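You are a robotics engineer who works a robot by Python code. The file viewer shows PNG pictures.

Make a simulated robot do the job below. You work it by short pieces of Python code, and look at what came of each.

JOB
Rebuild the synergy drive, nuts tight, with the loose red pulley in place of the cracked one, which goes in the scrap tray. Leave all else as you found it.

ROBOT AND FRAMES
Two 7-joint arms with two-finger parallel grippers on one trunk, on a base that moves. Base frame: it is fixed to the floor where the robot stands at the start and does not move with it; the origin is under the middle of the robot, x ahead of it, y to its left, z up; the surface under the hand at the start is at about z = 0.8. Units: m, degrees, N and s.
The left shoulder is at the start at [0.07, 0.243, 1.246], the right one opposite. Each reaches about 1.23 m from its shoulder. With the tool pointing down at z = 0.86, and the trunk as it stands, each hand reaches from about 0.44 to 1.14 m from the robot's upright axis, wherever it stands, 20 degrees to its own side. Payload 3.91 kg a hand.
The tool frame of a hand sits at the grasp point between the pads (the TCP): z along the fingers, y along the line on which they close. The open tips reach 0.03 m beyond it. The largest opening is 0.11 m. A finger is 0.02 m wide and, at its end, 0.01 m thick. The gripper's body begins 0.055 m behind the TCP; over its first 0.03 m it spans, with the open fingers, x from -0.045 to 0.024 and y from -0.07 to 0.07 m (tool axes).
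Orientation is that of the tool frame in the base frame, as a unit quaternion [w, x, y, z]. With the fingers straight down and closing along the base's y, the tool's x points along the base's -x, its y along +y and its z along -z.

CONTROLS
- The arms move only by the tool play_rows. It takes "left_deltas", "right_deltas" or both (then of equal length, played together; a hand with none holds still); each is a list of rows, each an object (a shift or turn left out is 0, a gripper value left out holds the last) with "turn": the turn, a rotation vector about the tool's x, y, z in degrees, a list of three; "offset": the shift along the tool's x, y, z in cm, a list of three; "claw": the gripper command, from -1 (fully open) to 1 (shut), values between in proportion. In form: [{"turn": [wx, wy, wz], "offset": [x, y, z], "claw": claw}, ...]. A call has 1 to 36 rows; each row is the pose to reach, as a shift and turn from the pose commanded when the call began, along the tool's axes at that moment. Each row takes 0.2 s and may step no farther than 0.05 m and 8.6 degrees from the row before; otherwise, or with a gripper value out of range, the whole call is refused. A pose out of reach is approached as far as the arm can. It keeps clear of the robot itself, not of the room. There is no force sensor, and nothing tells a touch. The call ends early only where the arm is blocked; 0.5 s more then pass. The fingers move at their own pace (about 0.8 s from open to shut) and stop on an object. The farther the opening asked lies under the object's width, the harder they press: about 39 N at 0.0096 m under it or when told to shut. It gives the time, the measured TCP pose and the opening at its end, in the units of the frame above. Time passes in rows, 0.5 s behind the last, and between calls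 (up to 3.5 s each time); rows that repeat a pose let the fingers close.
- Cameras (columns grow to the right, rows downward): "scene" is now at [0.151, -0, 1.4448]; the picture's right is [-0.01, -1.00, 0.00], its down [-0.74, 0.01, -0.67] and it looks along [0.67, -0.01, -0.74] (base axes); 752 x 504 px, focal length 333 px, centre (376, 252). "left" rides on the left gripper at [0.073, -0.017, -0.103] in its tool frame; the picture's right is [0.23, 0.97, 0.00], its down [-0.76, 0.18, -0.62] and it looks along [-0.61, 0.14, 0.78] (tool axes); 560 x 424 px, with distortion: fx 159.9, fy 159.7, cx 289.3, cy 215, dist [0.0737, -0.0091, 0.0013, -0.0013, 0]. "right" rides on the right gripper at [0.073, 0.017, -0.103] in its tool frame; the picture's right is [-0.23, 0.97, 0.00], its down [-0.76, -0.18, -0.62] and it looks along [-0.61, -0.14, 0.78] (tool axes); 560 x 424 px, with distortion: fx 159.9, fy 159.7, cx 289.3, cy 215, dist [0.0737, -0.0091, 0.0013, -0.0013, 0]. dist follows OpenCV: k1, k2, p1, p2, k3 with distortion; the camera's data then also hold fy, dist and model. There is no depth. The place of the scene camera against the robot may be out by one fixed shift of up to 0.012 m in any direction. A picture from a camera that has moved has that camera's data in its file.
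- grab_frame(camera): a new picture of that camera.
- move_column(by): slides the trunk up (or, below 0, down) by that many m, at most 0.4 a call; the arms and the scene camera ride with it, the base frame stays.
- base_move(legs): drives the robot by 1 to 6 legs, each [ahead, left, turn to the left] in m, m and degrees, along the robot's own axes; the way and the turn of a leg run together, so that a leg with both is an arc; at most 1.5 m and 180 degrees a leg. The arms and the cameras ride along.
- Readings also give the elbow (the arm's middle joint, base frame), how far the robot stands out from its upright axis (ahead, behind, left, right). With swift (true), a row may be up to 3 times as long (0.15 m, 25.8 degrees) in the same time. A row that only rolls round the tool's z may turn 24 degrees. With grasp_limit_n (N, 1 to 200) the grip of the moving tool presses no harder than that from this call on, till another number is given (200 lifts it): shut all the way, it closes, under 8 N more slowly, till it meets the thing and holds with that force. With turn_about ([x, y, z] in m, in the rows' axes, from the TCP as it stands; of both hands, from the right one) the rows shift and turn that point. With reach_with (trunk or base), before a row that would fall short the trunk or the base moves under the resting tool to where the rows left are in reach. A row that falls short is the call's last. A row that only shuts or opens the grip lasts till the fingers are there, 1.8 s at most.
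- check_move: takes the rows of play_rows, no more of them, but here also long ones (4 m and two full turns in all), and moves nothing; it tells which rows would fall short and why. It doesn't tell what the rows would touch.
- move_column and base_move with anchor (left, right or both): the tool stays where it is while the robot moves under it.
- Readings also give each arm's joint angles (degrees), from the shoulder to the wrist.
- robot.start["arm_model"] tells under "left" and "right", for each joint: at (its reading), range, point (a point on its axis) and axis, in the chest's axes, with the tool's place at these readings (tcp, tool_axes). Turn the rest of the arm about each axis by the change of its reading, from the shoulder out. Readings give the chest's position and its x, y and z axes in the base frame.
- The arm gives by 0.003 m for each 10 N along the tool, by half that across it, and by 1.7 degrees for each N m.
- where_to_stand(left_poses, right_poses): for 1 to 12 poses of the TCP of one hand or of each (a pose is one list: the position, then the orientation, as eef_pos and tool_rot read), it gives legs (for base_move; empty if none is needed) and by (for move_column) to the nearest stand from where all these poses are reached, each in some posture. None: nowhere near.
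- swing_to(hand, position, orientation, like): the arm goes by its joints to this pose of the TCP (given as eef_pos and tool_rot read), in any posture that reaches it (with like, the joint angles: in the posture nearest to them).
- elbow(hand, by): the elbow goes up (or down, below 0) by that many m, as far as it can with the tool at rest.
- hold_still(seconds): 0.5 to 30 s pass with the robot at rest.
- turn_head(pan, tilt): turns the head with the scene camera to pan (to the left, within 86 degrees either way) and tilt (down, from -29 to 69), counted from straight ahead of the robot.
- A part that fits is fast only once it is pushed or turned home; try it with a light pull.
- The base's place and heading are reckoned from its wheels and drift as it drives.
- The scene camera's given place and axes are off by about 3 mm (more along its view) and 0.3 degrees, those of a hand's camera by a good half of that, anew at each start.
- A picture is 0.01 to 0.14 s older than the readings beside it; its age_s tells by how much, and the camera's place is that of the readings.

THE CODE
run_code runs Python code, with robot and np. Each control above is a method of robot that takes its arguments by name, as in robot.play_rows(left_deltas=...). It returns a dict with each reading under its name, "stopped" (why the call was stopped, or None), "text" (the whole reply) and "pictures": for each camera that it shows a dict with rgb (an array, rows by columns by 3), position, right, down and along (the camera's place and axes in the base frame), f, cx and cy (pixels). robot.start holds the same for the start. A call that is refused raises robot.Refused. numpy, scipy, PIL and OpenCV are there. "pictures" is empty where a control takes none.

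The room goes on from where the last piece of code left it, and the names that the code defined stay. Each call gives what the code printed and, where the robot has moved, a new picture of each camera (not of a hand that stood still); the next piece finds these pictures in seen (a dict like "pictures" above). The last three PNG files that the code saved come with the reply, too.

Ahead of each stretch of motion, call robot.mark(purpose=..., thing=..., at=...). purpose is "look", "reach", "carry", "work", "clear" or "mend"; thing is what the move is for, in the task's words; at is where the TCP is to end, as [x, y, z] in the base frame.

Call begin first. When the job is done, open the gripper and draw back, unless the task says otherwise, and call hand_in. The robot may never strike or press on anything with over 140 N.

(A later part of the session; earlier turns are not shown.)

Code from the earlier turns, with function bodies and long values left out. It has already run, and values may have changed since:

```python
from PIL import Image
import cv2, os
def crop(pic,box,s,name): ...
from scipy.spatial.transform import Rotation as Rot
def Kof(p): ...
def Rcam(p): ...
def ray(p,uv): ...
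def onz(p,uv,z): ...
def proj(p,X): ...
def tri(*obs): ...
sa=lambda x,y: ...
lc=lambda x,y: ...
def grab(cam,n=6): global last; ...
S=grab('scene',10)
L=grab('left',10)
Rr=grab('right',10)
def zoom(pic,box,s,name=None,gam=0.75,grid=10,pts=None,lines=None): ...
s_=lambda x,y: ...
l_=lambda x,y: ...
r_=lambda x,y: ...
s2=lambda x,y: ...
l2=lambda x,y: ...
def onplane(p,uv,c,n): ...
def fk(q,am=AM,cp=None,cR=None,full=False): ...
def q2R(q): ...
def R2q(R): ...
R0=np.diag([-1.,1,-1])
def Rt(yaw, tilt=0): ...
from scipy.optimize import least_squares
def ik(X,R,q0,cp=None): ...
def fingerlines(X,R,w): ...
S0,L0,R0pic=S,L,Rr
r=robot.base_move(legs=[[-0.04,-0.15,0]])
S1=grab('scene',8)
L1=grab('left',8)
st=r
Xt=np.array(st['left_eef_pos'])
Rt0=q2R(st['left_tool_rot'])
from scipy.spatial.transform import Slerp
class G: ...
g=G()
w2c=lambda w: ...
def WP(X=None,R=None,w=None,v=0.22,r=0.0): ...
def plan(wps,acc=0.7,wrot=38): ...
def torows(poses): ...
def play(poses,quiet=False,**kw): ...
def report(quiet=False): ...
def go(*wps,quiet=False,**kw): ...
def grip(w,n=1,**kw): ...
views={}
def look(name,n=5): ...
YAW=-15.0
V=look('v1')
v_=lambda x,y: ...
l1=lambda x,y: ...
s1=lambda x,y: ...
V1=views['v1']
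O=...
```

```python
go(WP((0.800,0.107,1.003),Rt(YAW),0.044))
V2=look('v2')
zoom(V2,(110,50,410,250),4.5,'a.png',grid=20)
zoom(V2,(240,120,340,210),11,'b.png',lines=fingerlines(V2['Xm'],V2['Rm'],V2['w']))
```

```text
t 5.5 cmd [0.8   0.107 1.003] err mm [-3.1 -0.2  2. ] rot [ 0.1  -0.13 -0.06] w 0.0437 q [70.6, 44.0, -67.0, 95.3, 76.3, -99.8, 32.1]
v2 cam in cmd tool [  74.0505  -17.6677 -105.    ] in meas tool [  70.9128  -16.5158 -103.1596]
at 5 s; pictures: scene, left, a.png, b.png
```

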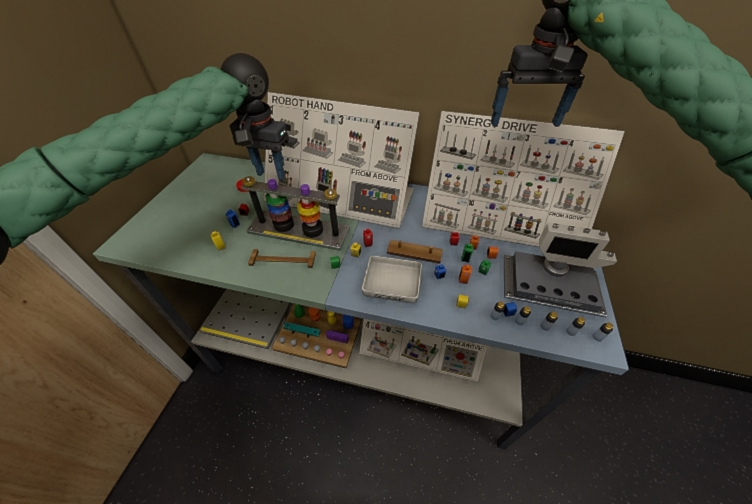

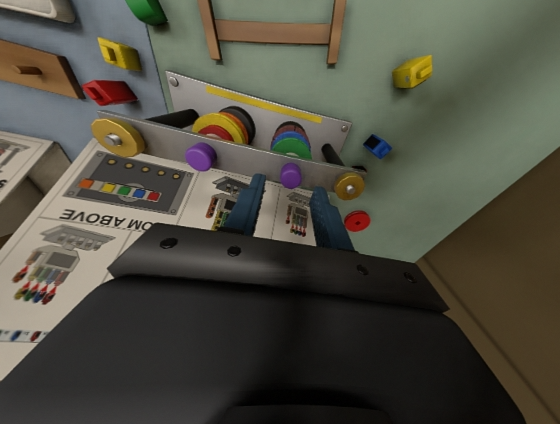

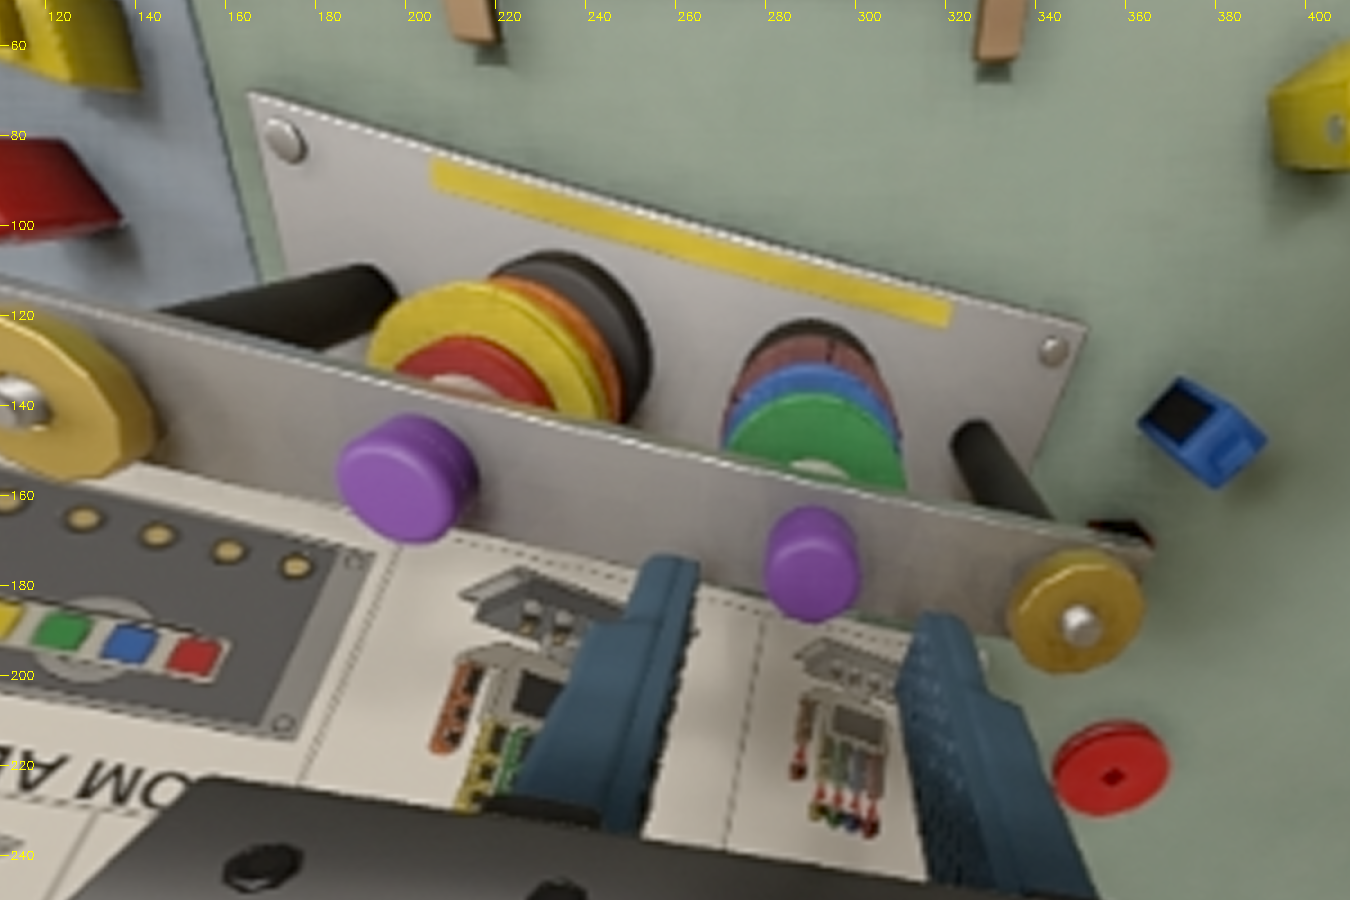

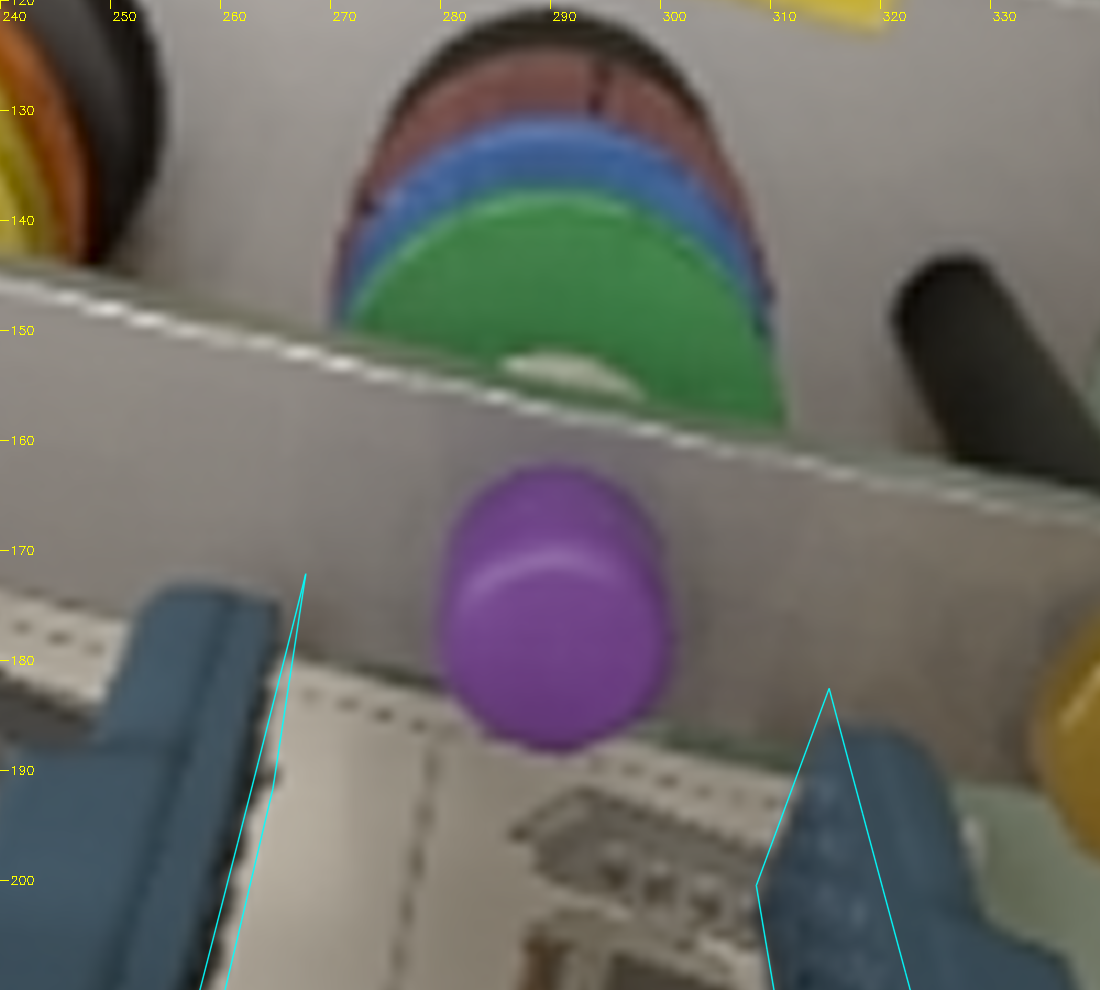

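```python
from scipy.spatial import ConvexHull
from scipy import ndimage as ndi
TH=np.linspace(0,2*np.pi,73)
def circ(c,r,R=None):
    q=np.stack([r*np.cos(TH),r*np.sin(TH),0*TH],1)
    return np.array(c)+(q if R is None else q@R.T)
def cylpts(x,y,z0,z1,r,ch=0.0007):
    return np.vstack([circ((x,y,z0),r-ch),circ((x,y,z0+ch),r),circ((x,y,z1-ch),r),circ((x,y,z1),r-ch)])
def hulld(uv,pts):
    h=ConvexHull(uv); return (pts@h.equations[:,:2].T+h.equations[:,2]).max(1)
def contour(p,seed,fn,lev,box=45,up=6):
    x0=int(max(0,seed[0]-box));y0=int(max(0,seed[1]-box))
    a=np.asarray(p['rgb'],np.float32)[y0:int(seed[1]+box),x0:int(seed[0]+box)]
    m=fn(a[...,0],a[...,1],a[...,2]).astype(np.float32)
    M=np.array([[up,0,0],[0,up,0]],float)
    m=cv2.warpAffine(m,M,((m.shape[1]-1)*up,(m.shape[0]-1)*up),flags=cv2.INTER_CUBIC,borderMode=cv2.BORDER_REPLICATE)
    lab,n=ndi.label(m>lev); k=lab[int((seed[1]-y0)*up),int((seed[0]-x0)*up)]
    if k==0:
        ii=ndi.distance_transform_edt(lab==0,return_distances=False,return_indices=True); yy,xx=int((seed[1]-y0)*up),int((seed[0]-x0)*up); k=lab[ii[0][yy,xx],ii[1][yy,xx]]
    cs,_=cv2.findContours((lab==k).astype(np.uint8),cv2.RETR_EXTERNAL,cv2.CHAIN_APPROX_NONE)
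    c=max(cs,key=len)[::3,0].astype(float)/up+[x0,y0]
    return c
purple=lambda r,g_,b:(b-g_)
gold=lambda r,g_,b:((r+g_)/2-b)
def px(p,uv): return np.asarray(p['rgb'])[int(uv[1]),int(uv[0])].round(0)
print(px(V2,(290,180)),px(V2,(305,175)),px(V1,(283,201)),px(V1,(297,197)),px(V2,(343,193)),px(V2,(325,180)),px(V2,(368,190)))
cV2=contour(V2,(290,180),purple,22); cV1=contour(V1,(283,201),purple,22); cL1=contour(L1,(238,223),purple,24)
def fitcyl(obs,x0,free=(0,1,2,3,4),scale=0.4):
    x0=np.array(x0,float); free=list(free)
    def f(v):
        x=x0.copy(); x[free]=v; P=cylpts(*x)
        return np.concatenate([hulld(proj(p,P),c) for p,c in obs])
    s=least_squares(f,x0[free],loss='cauchy',f_scale=scale,x_scale=0.001,diff_step=None); x=x0.copy(); x[free]=s.x
    return x,round(float(np.median(np.abs(s.fun))),3)
print(fitcyl([(V2,cV2),(V1,cV1)],[0.8,0.107,0.938,0.955,0.011]))
print(fitcyl([(V2,cV2),(V1,cV1),(L1,cL1)],[0.8,0.107,0.938,0.955,0.011]))
v2=lambda x,y:(110+x/4.5,50+y/4.5)
print('screwFR',tri((V2,v2(285,141)),(V1,v_(456,303)),(L1,l1(492,518))))
print('screwFL',tri((V2,v2(1053,349)),(V1,v_(1012,437)),(L1,l1(986,738))))
print('nutL',tri((V2,v2(1082,629)),(L1,l1(903,944))))
print('red',tri((V2,v2(1113,776)),(S0,s_(270,453))),tri((V2,v2(1113,776)),(L0,l_(991,752))))
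zoom(V2,(80,100,170,170),13,'a.png')
zoom(V2,(325,160,385,240),14,'b.png')
```

```text
[ 84.  42. 107.] [74. 67. 63.] [75. 35. 93.] [71. 61. 50.] [80. 54.  7.] [71. 64. 54.] [74. 80. 62.]
(array([0.7959, 0.1075, 0.9429, 0.9599, 0.0107]), 0.14)
(array([0.7949, 0.1075, 0.9449, 0.9621, 0.0105]), 0.165)
screwFR (array([ 0.721 , -0.0472,  0.8136]), [0.0005, 0.0002, 0.0006])
screwFL (array([0.781 , 0.1949, 0.8167]), [0.0003, 0.0006, 0.0009])
nutL (array([0.8122, 0.1708, 0.9558]), [0.001, 0.001])
red (array([0.9805, 0.2583, 0.8186]), [0.0036, 0.0036]) (array([0.984 , 0.2626, 0.8178]), [0.0, 0.0])
at 5 s; pictures: a.png, b.png
```

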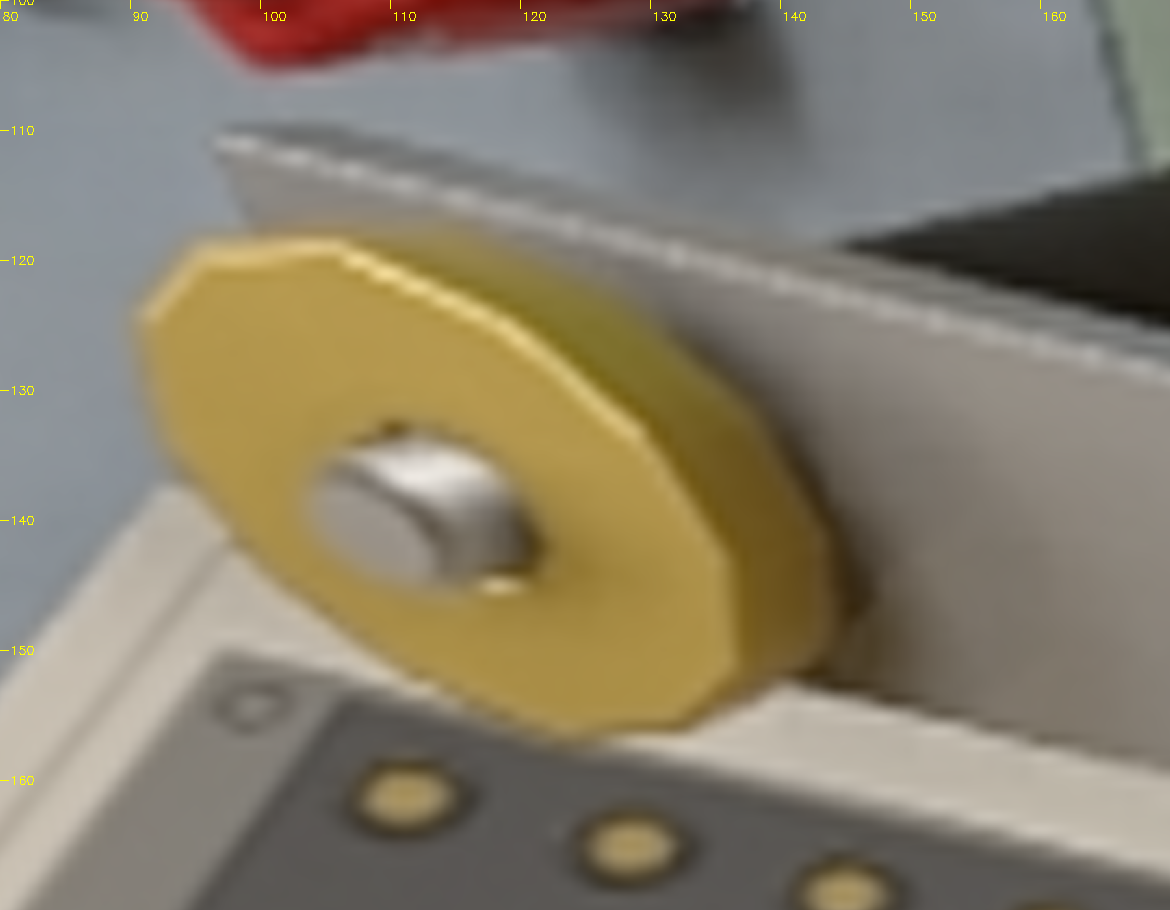

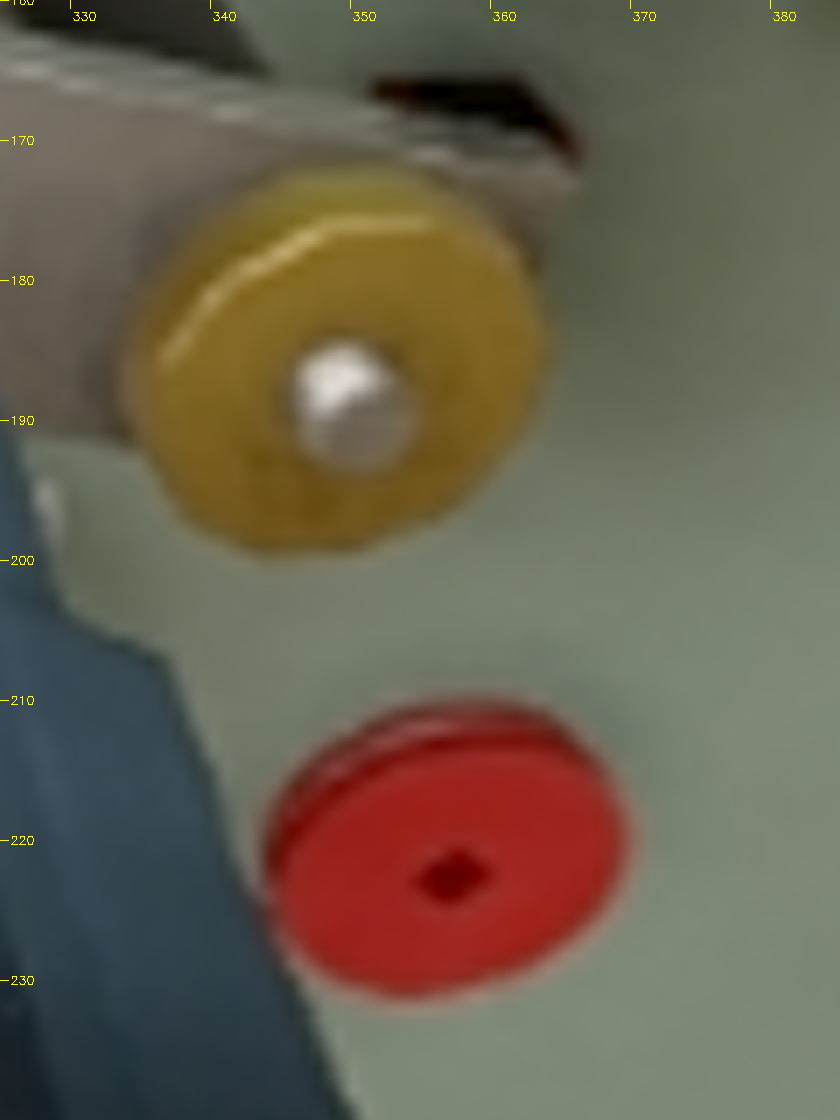

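```python
go(WP((0.798,0.1085,0.977),None,0.036,v=0.08))
V3=look('v3')
c3=contour(V3,proj(V3,(0.7959,0.1075,0.958))[0],purple,22)
print(fitcyl([(V2,cV2),(V1,cV1),(V3,c3)],[0.8,0.107,0.938,0.955,0.011]))
x,_=fitcyl([(V3,c3)],[0.7959,0.1075,0.9429,0.9599,0.0107],free=(0,1)); print(x,_, 'in tool',V3['Rm'].T@(np.array([x[0],x[1],x[3]])-V3['Xm']))
zoom(V3,(230,130,350,240),10,'a.png',lines=fingerlines(V3['Xm'],V3['Rm'],V3['w']))
Sx=grab('scene'); zoom(Sx,(230,140,350,240),10,'b.png')
```

```text
t 6.3 cmd [0.798  0.1085 0.977 ] err mm [-1.1 -1.1  1.3] rot [ 0.13  0.1  -0.06] w 0.0359 q [69.3, 44.1, -68.1, 95.1, 75.4, -97.9, 31.8]
v3 cam in cmd tool [  72.8465  -17.138  -105.5   ] in meas tool [  72.2859  -15.6877 -104.0651]
(array([0.7955, 0.1078, 0.9443, 0.9608, 0.0108]), 0.254)
[0.7963 0.1086 0.9429 0.9599 0.0107] 0.131 in tool [0.0009 0.001  0.0184]
at 6 s; pictures: scene, left, a.png, b.png
```

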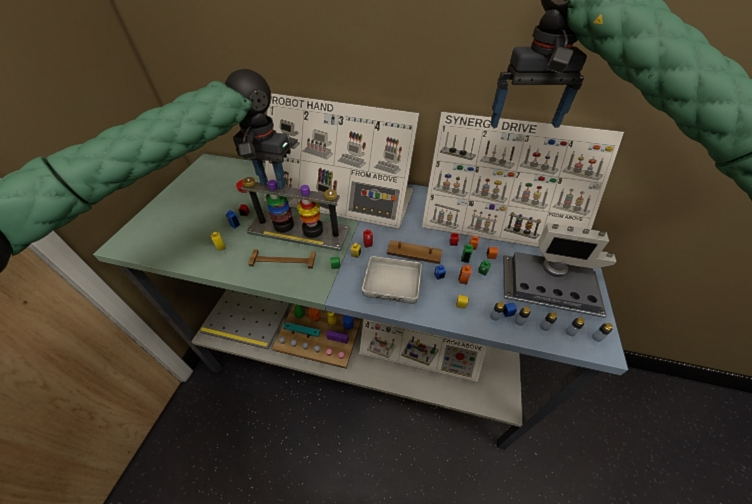

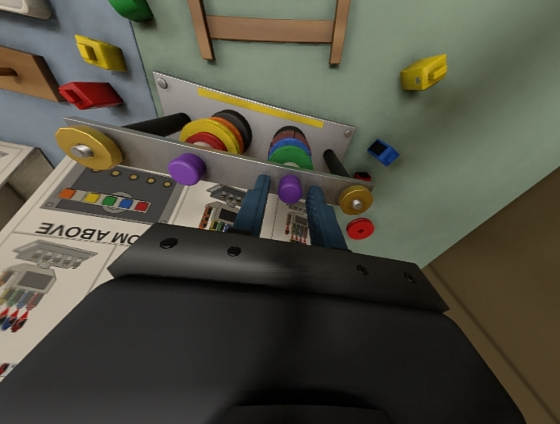

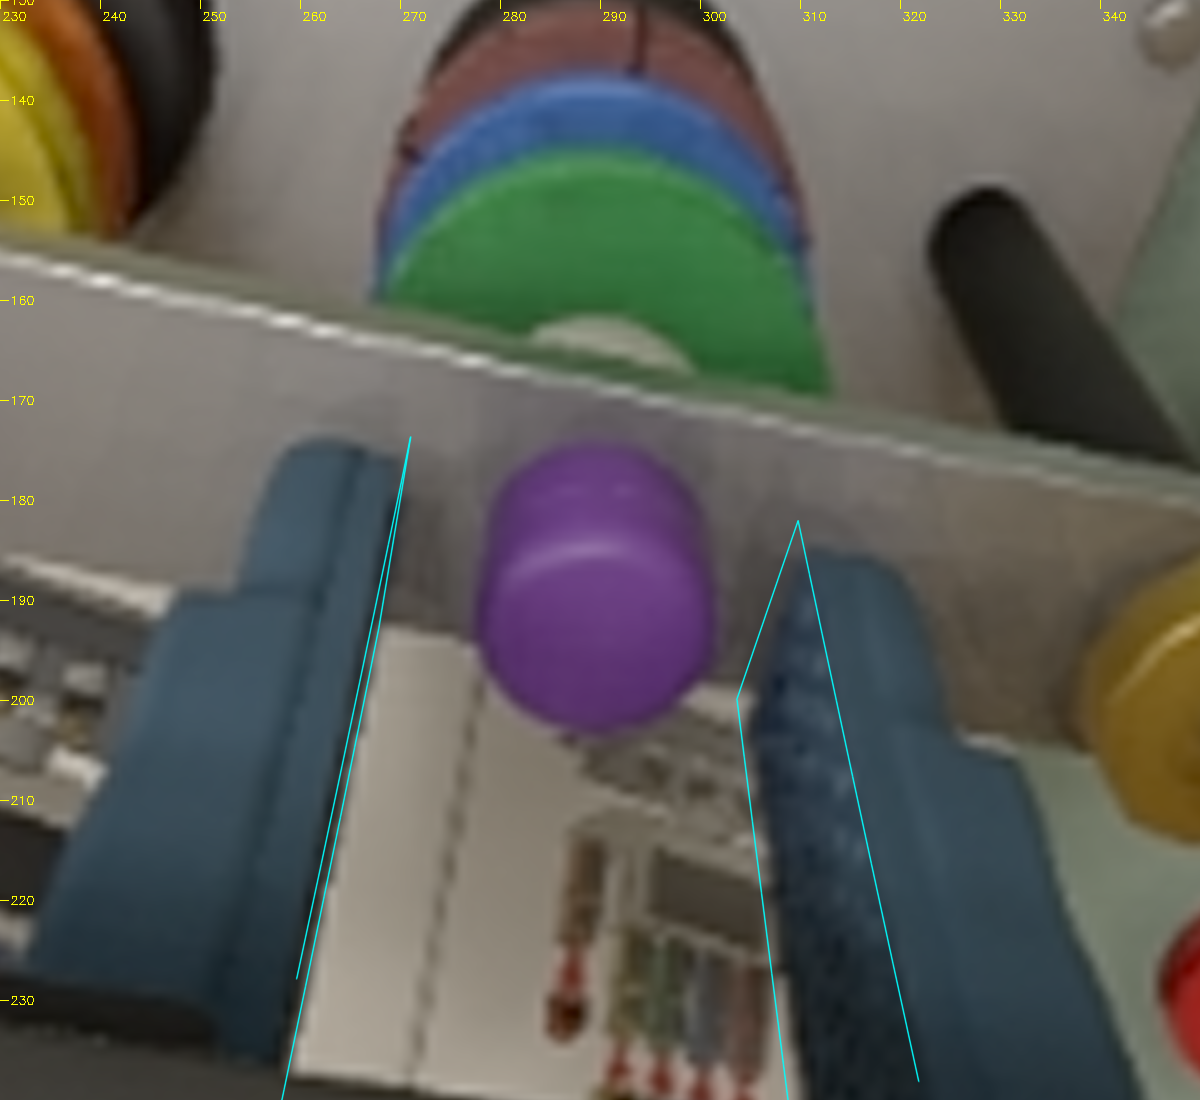

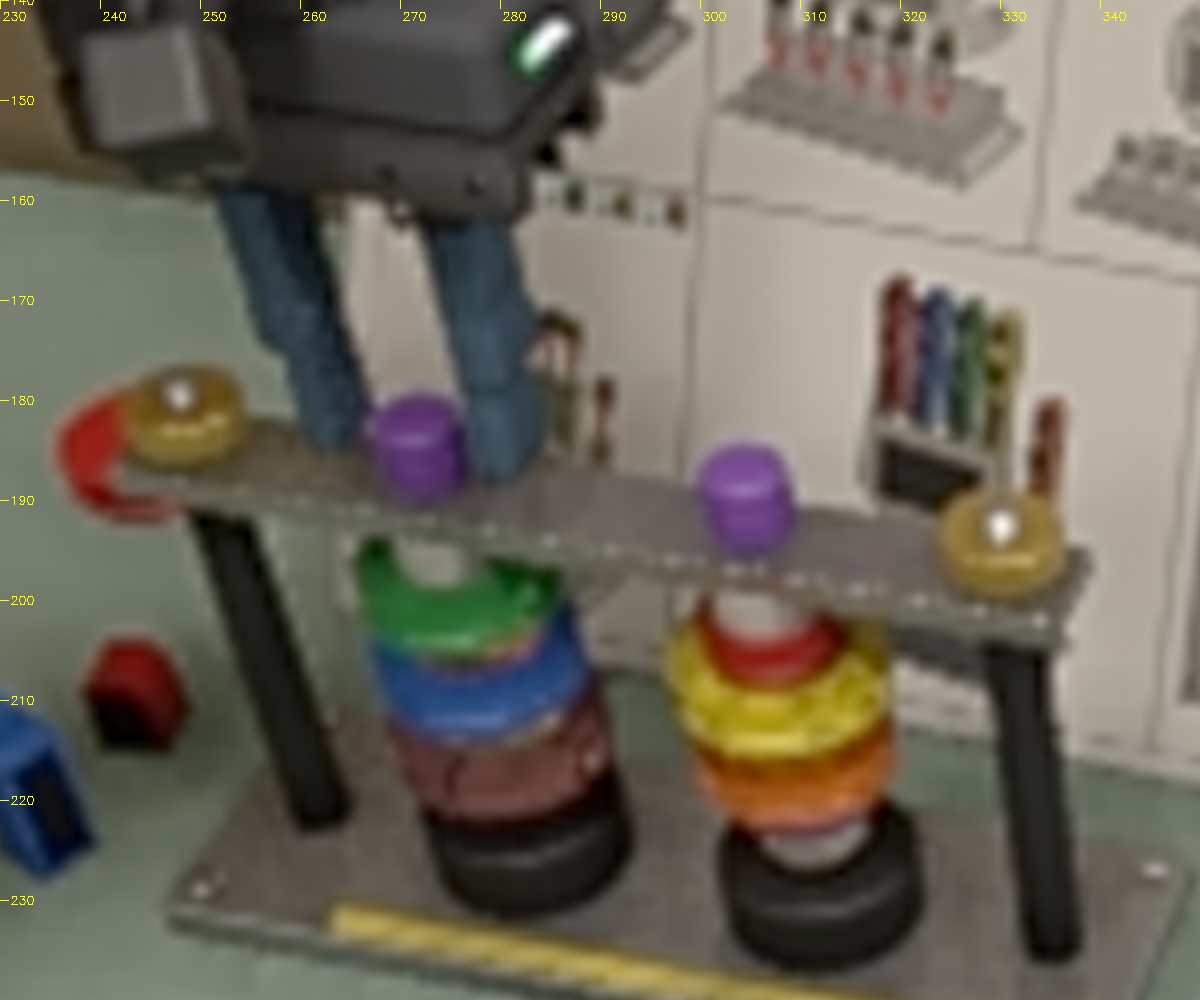

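```python
robot.mark(purpose='work',thing='left purple cap',at=[0.798,0.1085,1.005])
grip(0.0)
V4=look('capL_grip')
rec={'capL':g.X.copy()}
go(WP(g.X+[0,0,0.028],v=0.05))
V5=look('capL_up')
zoom(V4,(230,130,350,240),10,'a.png')
zoom(V5,(230,130,350,240),10,'b.png')
```

```text
t 7.1 cmd [0.798  0.1085 0.977 ] err mm [-1.4  0.1  1.1] rot [ 0.13  0.1  -0.06] w 0.0208 q [69.3, 44.1, -68.1, 95.0, 75.4, -97.9, 31.7]
capL_grip cam in cmd tool [  73.8333  -16.1601 -103.    ] in meas tool [  72.6669  -15.7956 -101.7644]
t 8.2 cmd [0.798  0.1085 1.005 ] err mm [-0.7 -0.9  0.6] rot [ 0.01  0.11 -0.06] w 0.0208 q [70.7, 44.1, -67.1, 95.3, 76.5, -99.9, 32.0]
capL_up cam in cmd tool [  71.0113  -16.6463 -105.5   ] in meas tool [  70.7595  -15.6978 -104.7557]
at 8 s; pictures: scene, left, a.png, b.png
```

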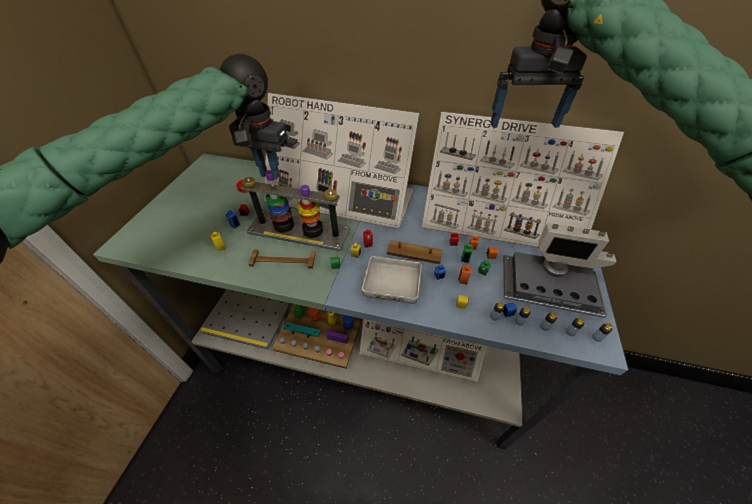

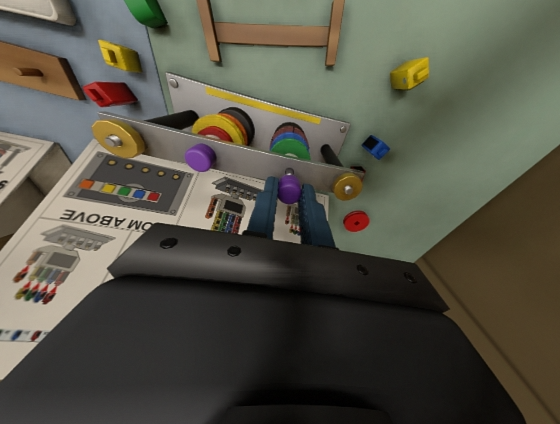

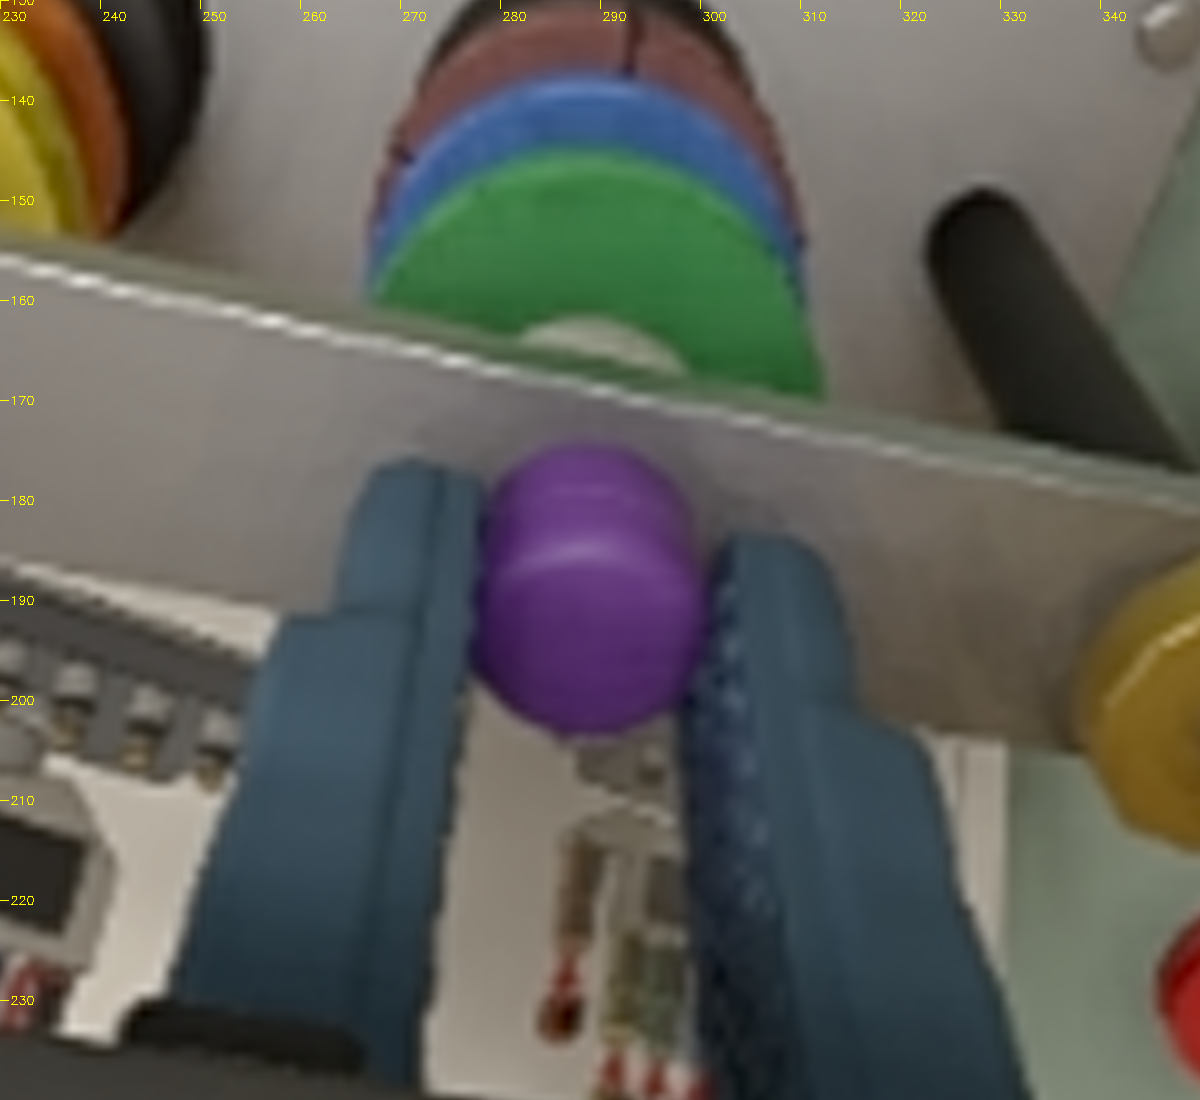

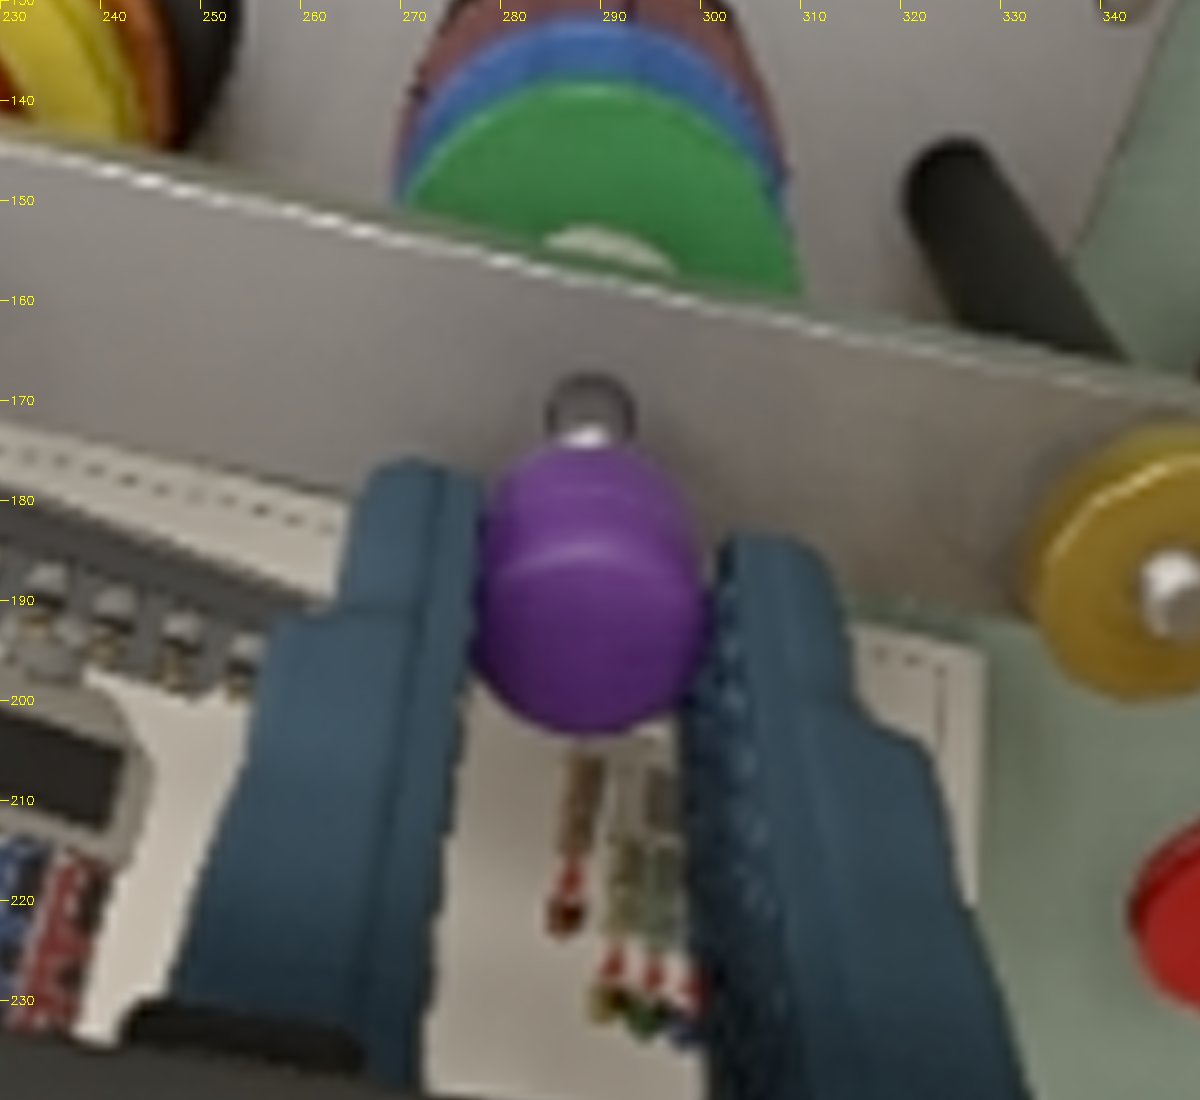

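```python
L1['Xc']=np.array([0.5987,0.1845,1.1334]);L1['Rc']=R0.copy();L1['Xm']=np.array([0.5991,0.1843,1.1339]);L1['Rm']=q2R([-0.001,0,1,0.001]);L1['w']=0.11; views['L1']=L1
CAM_T=np.mean([p['Rm'].T@(p['position']-p['Xm']) for p in views.values()],0)
CAM_R=Rot.from_matrix([p['Rm'].T@Rcam(p) for p in views.values()]).mean().as_matrix()
print(CAM_T,CAM_R,[Rot.from_matrix(p['Rm'].T@Rcam(p)@CAM_R.T).as_rotvec(degrees=True).round(2) for p in views.values()])
def toolcam(p=None):
    q=dict(p or L1); q['position']=CAM_T.copy(); q['right'],q['down'],q['along']=CAM_R.T; return q
def gmask(p,up=1):
    m=np.full((424*up,560*up),255,np.uint8); tc=toolcam()
    cv2.fillPoly(m,[(np.array([(0,375),(95,280),(90,250),(150,217),(420,255),(455,305),(455,320),(535,424),(0,424)])*up).astype(np.int32)],0)
    for s in(-1,1):
        P=[[x,s*(p['w']/2+d),z] for x in(-.013,.013) for d in(-.002,.019) for z in(-.055,.033)]
        cv2.fillConvexPoly(m,cv2.convexHull((proj(tc,P)*up).astype(np.int32)),0)
    return m
sift=cv2.SIFT_create(contrastThreshold=0.012)
def feats(p):
    if 'kp' not in p:
        a=cv2.cvtColor(np.asarray(p['rgb'],np.float32),cv2.COLOR_RGB2GRAY); a=cv2.warpAffine(a,np.array([[2,0,0],[0,2,0]],float),(1120,848),flags=cv2.INTER_CUBIC)
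        a=(255*(np.clip(a,0,255)/255)**0.7).astype(np.uint8)
        k,d=sift.detectAndCompute(a,gmask(p,2)); p['kp']=(np.array([q.pt for q in k])-0.25)/2; p['de']=d
    return p['kp'],p['de']
def match(a,b,tol=0.004):
    ka,da=feats(a);kb,db=feats(b); out=[]
    for m,n in cv2.BFMatcher().knnMatch(da,db,k=2):
        if m.distance<0.8*n.distance:
            X,e=tri((a,ka[m.queryIdx]),(b,kb[m.trainIdx]))
            if max(e)<tol and 0.3<X[0]<1.4 and 0.3<X[2]<1.1: out.append((m.queryIdx,m.trainIdx,X))
    return out
names=['L1','v1','v2','v3','capL_up']
for i,a in enumerate(names):
    for b in names[i+1:]:
        print(a,b,len(match(views[a],views[b])))
def ortho(p,z,box=(0.55,1.05,-0.15,0.5),res=0.0005):
    xs=np.arange(box[1],box[0],-res); ys=np.arange(box[3],box[2],-res)
    XX,YY=np.meshgrid(xs,ys,indexing='ij'); uv=proj(p,np.stack([XX.ravel(),YY.ravel(),np.full(XX.size,z)],1)).reshape(XX.shape+(2,)).astype(np.float32)
    return cv2.remap(np.asarray(p['rgb'],np.float32),uv[...,0],uv[...,1],cv2.INTER_CUBIC)
bx=(0.6,0.9,-0.12,0.3)
o=[ortho(views[n],0.805,bx,0.0006) for n in ['L1','v1','v2','v3']]
Image.fromarray((255*(np.clip(np.vstack([np.hstack(o[:2]),np.hstack(o[2:])]),0,255)/255)**.7).astype(np.uint8)).save('a.png')
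```

```text
[ 0.0716 -0.0163 -0.1036] [[ 0.2262 -0.7616 -0.6072]
 [ 0.9741  0.1772  0.1406]
 [ 0.0005 -0.6233  0.782 ]] [array([0.05, 0.07, 0.08]), array([ 0.07,  0.03, -0.03]), array([-0.02, -0.06,  0.06]), array([ 0.03, -0.02, -0.08]), array([-0.08,  0.02,  0.04]), array([-0.05, -0.04, -0.07])]
L1 v1 203
L1 v2 86
L1 v3 51
L1 capL_up 93
v1 v2 137
v1 v3 114
v1 capL_up 112
v2 v3 471
v2 capL_up 497
v3 capL_up 459
at 8 s; pictures: a.png
```

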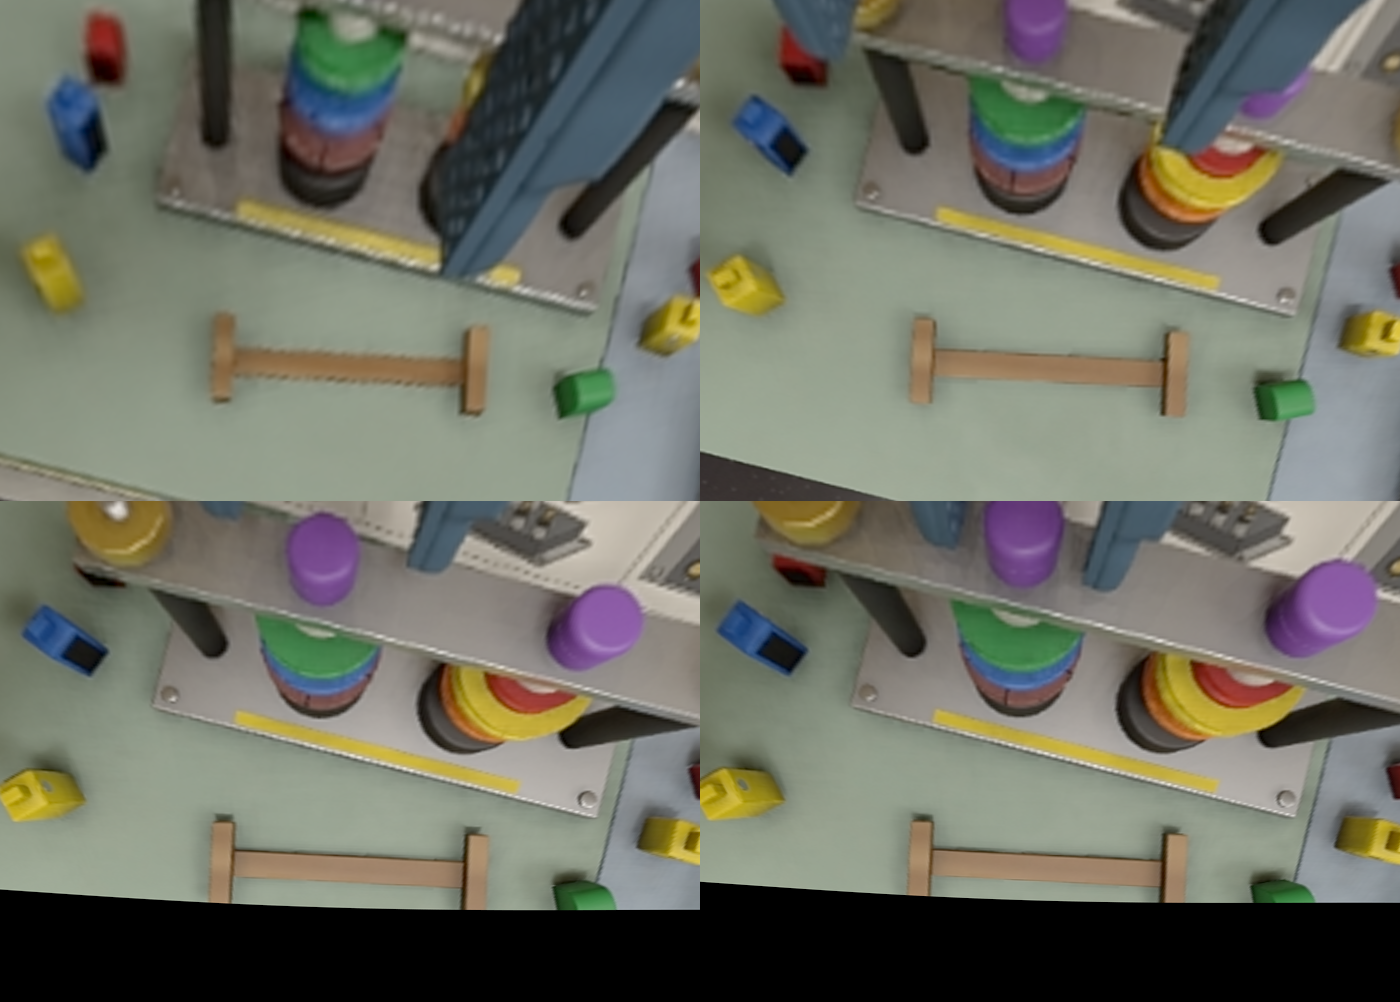

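```python
import scipy.sparse as sp, scipy.sparse.linalg as spl
CAM_T0=np.array([0.0716,-0.0165,-0.1037]); CAM_R0=CAM_R.copy()
MC={}
def undist(uv):
    K,d=Kof(L1); return cv2.undistortPointsIter(np.array(uv,float).reshape(-1,1,2),K,d,None,None,(3,100,1e-9))[:,0]
def skew(v):
    v=np.atleast_2d(v); M=np.zeros((len(v),3,3)); M[:,0,1]=-v[:,2];M[:,0,2]=v[:,1];M[:,1,0]=v[:,2];M[:,1,2]=-v[:,0];M[:,2,0]=-v[:,1];M[:,2,1]=v[:,0]; return M
def raw(p):
    if 'raw' not in p: p['raw']=(np.array(p['position']).copy(),Rcam(p))
    return p['raw']
def setpose(p,X,R):
    raw(p); p['X']=X.copy(); p['R']=R.copy(); p['position']=X+R@CAM_T; p['right'],p['down'],p['along']=(R@CAM_R).T
def prior(p):
    c,Rc=raw(p); Rr=Rot.from_matrix([Rc@CAM_R0.T,p['Rm']]).mean().as_matrix()
    return 0.75*p['Xm']+0.25*(c-Rr@CAM_T0),Rr
def BA(names,pairs=None,iters=12,he=True):
    global CAM_T,CAM_R,MAP
    par={}
    def find(a):
        while par.setdefault(a,a)!=a: a=par[a]
        return a
    pairs=pairs or [(a,b) for i,a in enumerate(names) for b in names[i+1:]]
    for a,b in pairs:
        if (a,b) not in MC: MC[(a,b)]=match(views[a],views[b])
        for i,j,X in MC[(a,b)]: par[find((a,i))]=find((b,j))
    tr={}
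    for k in list(par): tr.setdefault(find(k),[]).append(k)
    tracks=[];P=[]
    for t in tr.values():
        if len({a for a,_ in t})<len(t): continue
        ob=[(views[a],views[a]['kp'][i]) for a,i in t]
        cs=np.array([o[0]['position'] for o in ob])
        if np.ptp(cs,axis=0).max()<0.02: continue
        X,e=tri(*ob)
        if max(e)<0.005 and 0.3<X[2]<1.1: tracks.append(t);P.append(X)
    P=np.array(P); nv=len(names); vi=np.array([names.index(a) for t in tracks for a,_ in t]); pi=np.array([k for k,t in enumerate(tracks) for _ in t])
    ob=undist([views[a]['kp'][i] for t in tracks for a,i in t])
    pr=[prior(views[n]) for n in names]; Xs=np.array([p[0] for p in pr]); Rs=np.array([p[1] for p in pr]); t=CAM_T.copy(); Rh=CAM_R.copy()
    N=6*nv+6+3*len(P); m=len(vi)
    for it in range(iters):
        d=P[pi]-Xs[vi]; a=np.einsum('nji,nj->ni',Rs[vi],d); c=(a-t)@Rh
        r=(c[:,:2]/c[:,2:]-ob)*160
        Jp=np.zeros((m,2,3)); Jp[:,0,0]=Jp[:,1,1]=160/c[:,2]; Jp[:,:,2]=-160*c[:,:2]/c[:,2:]**2
        A=Jp@Rh.T; B=A@Rs[vi].transpose(0,2,1)
        e=np.linalg.norm(r,axis=1); sc=max(0.25,2*0.6**it); w=1/np.sqrt(1+(e/sc)**2)/0.35
        J=np.concatenate([-B,B@skew(d),-A,A@skew(a-t),B],2)*w[:,None,None]
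        cols=np.concatenate([vi[:,None]*6+np.arange(6),np.tile(6*nv+np.arange(6),(m,1)),6*nv+6+pi[:,None]*3+np.arange(3)],1)
        Js=sp.csr_matrix((J.ravel(),(np.repeat(np.arange(2*m),15),np.repeat(cols,2,axis=0).ravel())),shape=(2*m,N))
        W=np.r_[np.tile([1/0.0005]*3+[1/np.radians(0.07)]*3,nv),[1/(0.002 if he else 1e-6)]*3,[1/np.radians(0.2 if he else 1e-4)]*3,np.full(3*len(P),1.0)]
        rp=np.r_[np.concatenate([np.r_[Xs[i]-pr[i][0],Rot.from_matrix(Rs[i]@pr[i][1].T).as_rotvec()] for i in range(nv)]),t-(CAM_T0 if he else CAM_T),Rot.from_matrix(Rh@(CAM_R0 if he else CAM_R).T).as_rotvec(),np.zeros(3*len(P))]
        H=(Js.T@Js+sp.diags(W**2)).tocsc(); dx=-spl.spsolve(H,Js.T@(r*w[:,None]).ravel()+W**2*rp)
        for i in range(nv): Xs[i]+=dx[6*i:6*i+3]; Rs[i]=Rot.from_rotvec(dx[6*i+3:6*i+6]).as_matrix()@Rs[i]
        t+=dx[6*nv:6*nv+3]; Rh=Rot.from_rotvec(dx[6*nv+3:6*nv+6]).as_matrix()@Rh; P+=dx[6*nv+6:].reshape(-1,3)
    CAM_T,CAM_R=t,Rh
    lu=spl.splu(H); sd=[np.sqrt(lu.solve(np.eye(1,N,6*nv+k)[0])[6*nv+k]) for k in range(6)]
    print('pts',len(P),'med px',np.median(e).round(3),'CAM_T',t*1000,'dR',Rot.from_matrix(Rh@CAM_R0.T).as_rotvec(degrees=True).round(2),'sd',(np.array(sd)*[1e3,1e3,1e3,57,57,57]).round(2))
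    for i,n in enumerate(names):
        p=views[n]; setpose(p,Xs[i],Rs[i]); print(' ',n,'X-cmd',((Xs[i]-p['Xc'])*1000).round(1),'X-meas',((Xs[i]-p['Xm'])*1000).round(1),'rot-cmd',Rot.from_matrix(Rs[i]@p['Rc'].T).as_rotvec(degrees=True).round(2),'n',(vi==i).sum())
    good=np.array([e[pi==k].max()<0.7 for k in range(len(P))])
    MAP=dict(P=P[good],tracks=[t for t,ok in zip(tracks,good) if ok])
BA(names)
print(fitcyl([(V2,cV2),(V1,cV1),(V3,c3),(L1,cL1)],[0.8,0.107,0.938,0.955,0.011]))
print('screwFR',tri((V2,v2(285,141)),(V1,v_(456,303)),(L1,l1(492,518))))
print('screwFL',tri((V2,v2(1053,349)),(V1,v_(1012,437)),(L1,l1(986,738))))
print('strip R',tri((V2,v2(430,158)),(V1,v_(557,313)),(L1,l1(586,550))),'strip L',tri((V2,v2(953,301)),(V1,v_(936,406)),(L1,l1(926,693))))
print('rest tops',tri((V2,v2(995,60)),(V1,v_(959,256)),(L1,l1(956,598))),tri((V2,v2(475,41)),(V1,v_(592,243)),(L1,l1(635,509))))
# seam on the table top
def seam(p,rows,x0,x1):
    out=[]
    a=np.asarray(p['rgb']); m=a[...,2]-a[...,1]
    for y,xc in zip(rows,np.linspace(x0,x1,len(rows))):
        s=m[y,int(xc)-6:int(xc)+7]; lev=(s[:2].mean()+s[-2:].mean())/2
        k=np.where((s[:-1]>lev)&(s[1:]<=lev))[0]
        if len(k)==1: k=k[0]; out.append((int(xc)-6+k+(s[k]-lev)/(s[k]-s[k+1]),y))
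    return out
sm={'L1':seam(L1,range(66,118,3),186,183.5),'v1':seam(V1,range(10,70,3),172,182),'v2':seam(V2,range(35,105,3),154,166)}
for z in (0.795,0.8,0.805,0.81):
    o=[]
    for n,pts in sm.items():
        q=np.array([onz(views[n],u,z) for u in pts]); uu=q[:,0]*0.257+q[:,1]*0.966; o.append((len(q),np.median(uu).round(4),np.polyfit(q[:,0],q[:,1],1)[0].round(3)))
    print(z,o)
```

```text
pts 816 med px 0.088 CAM_T [  72.0559  -16.0968 -103.681 ] dR [0.02 0.01 0.07] sd [1.78 1.89 2.   0.16 0.14 0.16]
  L1 X-cmd [ 0.2 -0.5  0.8] X-meas [-0.2 -0.3  0.3] rot-cmd [0.1  0.1  0.03] n 220
  v1 X-cmd [-0.9  0.2  1.9] X-meas [ 0.4 -0.1  0.1] rot-cmd [0.39 0.22 0.38] n 321
  v2 X-cmd [-2.1 -0.4  1.3] X-meas [ 1.  -0.2 -0.7] rot-cmd [ 0.04 -0.07 -0.06] n 481
  v3 X-cmd [-1.6 -0.9  2. ] X-meas [-0.5  0.2  0.7] rot-cmd [ 0.11  0.05 -0.09] n 583
  capL_up X-cmd [-1.  -0.4  0.6] X-meas [-0.3  0.5  0. ] rot-cmd [ 0.1   0.09 -0.09] n 485
(array([0.7954, 0.1081, 0.9434, 0.961 , 0.0105]), 0.174)
screwFR (array([ 0.7209, -0.0475,  0.8119]), [0.0004, 0.0001, 0.0004])
screwFL (array([0.7811, 0.1955, 0.8157]), [0.0002, 0.0003, 0.0003])
strip R (array([ 0.7245, -0.006 ,  0.8143]), [0.0005, 0.0004, 0.0007]) strip L (array([0.7668, 0.1595, 0.8072]), [0.0006, 0.001, 0.0007])
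rest tops (array([0.7082, 0.1659, 0.8098]), [0.0003, 0.0002, 0.0005]) (array([0.7002, 0.0158, 0.8125]), [0.0005, 0.0005, 0.0001])
0.795 [(18, np.float64(0.1118), np.float64(-0.256)), (20, np.float64(0.1118), np.float64(-0.258)), (24, np.float64(0.1123), np.float64(-0.278))]
0.8 [(18, np.float64(0.1139), np.float64(-0.256)), (20, np.float64(0.1142), np.float64(-0.258)), (24, np.float64(0.1152), np.float64(-0.278))]
0.805 [(18, np.float64(0.116), np.float64(-0.256)), (20, np.float64(0.1165), np.float64(-0.258)), (24, np.float64(0.1181), np.float64(-0.278))]
0.81 [(18, np.float64(0.1181), np.float64(-0.256)), (20, np.float64(0.1189), np.float64(-0.258)), (24, np.float64(0.1209), np.float64(-0.278))]
at 8 s; pictures: none, as the robot has not moved
```

```python
DY=np.radians(-14.2); Wv=np.array([np.cos(DY),np.sin(DY),0]); Uv=np.array([-np.sin(DY),np.cos(DY),0]); C0=np.array([0.785,0.066,0])
def D(w,u,z): return C0+w*Wv+u*Uv+[0,0,z]
def toD(X): d=np.array(X)-C0; return np.array([d@Wv,d@Uv,d[2]])
park={'capL':(-0.15,0.25),'capR':(-0.112,0.25),'nutL':(-0.068,0.25),'nutR':(-0.018,0.25)}
robot.mark(purpose='carry',thing='left purple cap',at=list(D(*park['capL'],0.834)))
go(WP(D(-0.11,0.17,1.0),r=0.08),WP(D(*park['capL'],0.91),r=0.04),WP(D(*park['capL'],0.855),v=0.15))
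V=look('p1')
names.append('p1'); BA(names)
zoom(V,(0,0,400,280),3.3,'a.png',grid=20)
```

```text
t 11.3 cmd [0.7009 0.3452 0.855 ] err mm [-2.7  0.   3.1] rot [ 0.01  0.11 -0.06] w 0.0208 q [57.3, 66.0, -68.5, 99.4, 75.6, -83.2, 16.7]
p1 cam in cmd tool [  74.5024  -17.9518 -105.3   ] in meas tool [  72.0579  -17.3941 -102.0527]
pts 821 med px 0.088 CAM_T [  72.1103  -16.0001 -103.6802] dR [-0.    0.03  0.04] sd [1.77 1.87 2.   0.16 0.13 0.14]
  L1 X-cmd [ 0.1 -0.5  0.8] X-meas [-0.3 -0.3  0.3] rot-cmd [0.09 0.1  0.03] n 222
  v1 X-cmd [-1.   0.2  1.9] X-meas [ 0.3 -0.1  0.1] rot-cmd [0.39 0.23 0.39] n 323
  v2 X-cmd [-2.1 -0.4  1.2] X-meas [ 1.  -0.2 -0.8] rot-cmd [ 0.05 -0.07 -0.05] n 479
  v3 X-cmd [-1.6 -0.9  2. ] X-meas [-0.5  0.2  0.7] rot-cmd [ 0.11  0.05 -0.08] n 583
  capL_up X-cmd [-1.  -0.4  0.6] X-meas [-0.3  0.5  0. ] rot-cmd [ 0.1   0.09 -0.09] n 483
  p1 X-cmd [-2.8 -0.2  2.7] X-meas [-0.1 -0.2 -0.4] rot-cmd [ 0.05  0.06 -0.05] n 7
at 11 s; pictures: scene, left, a.png
```

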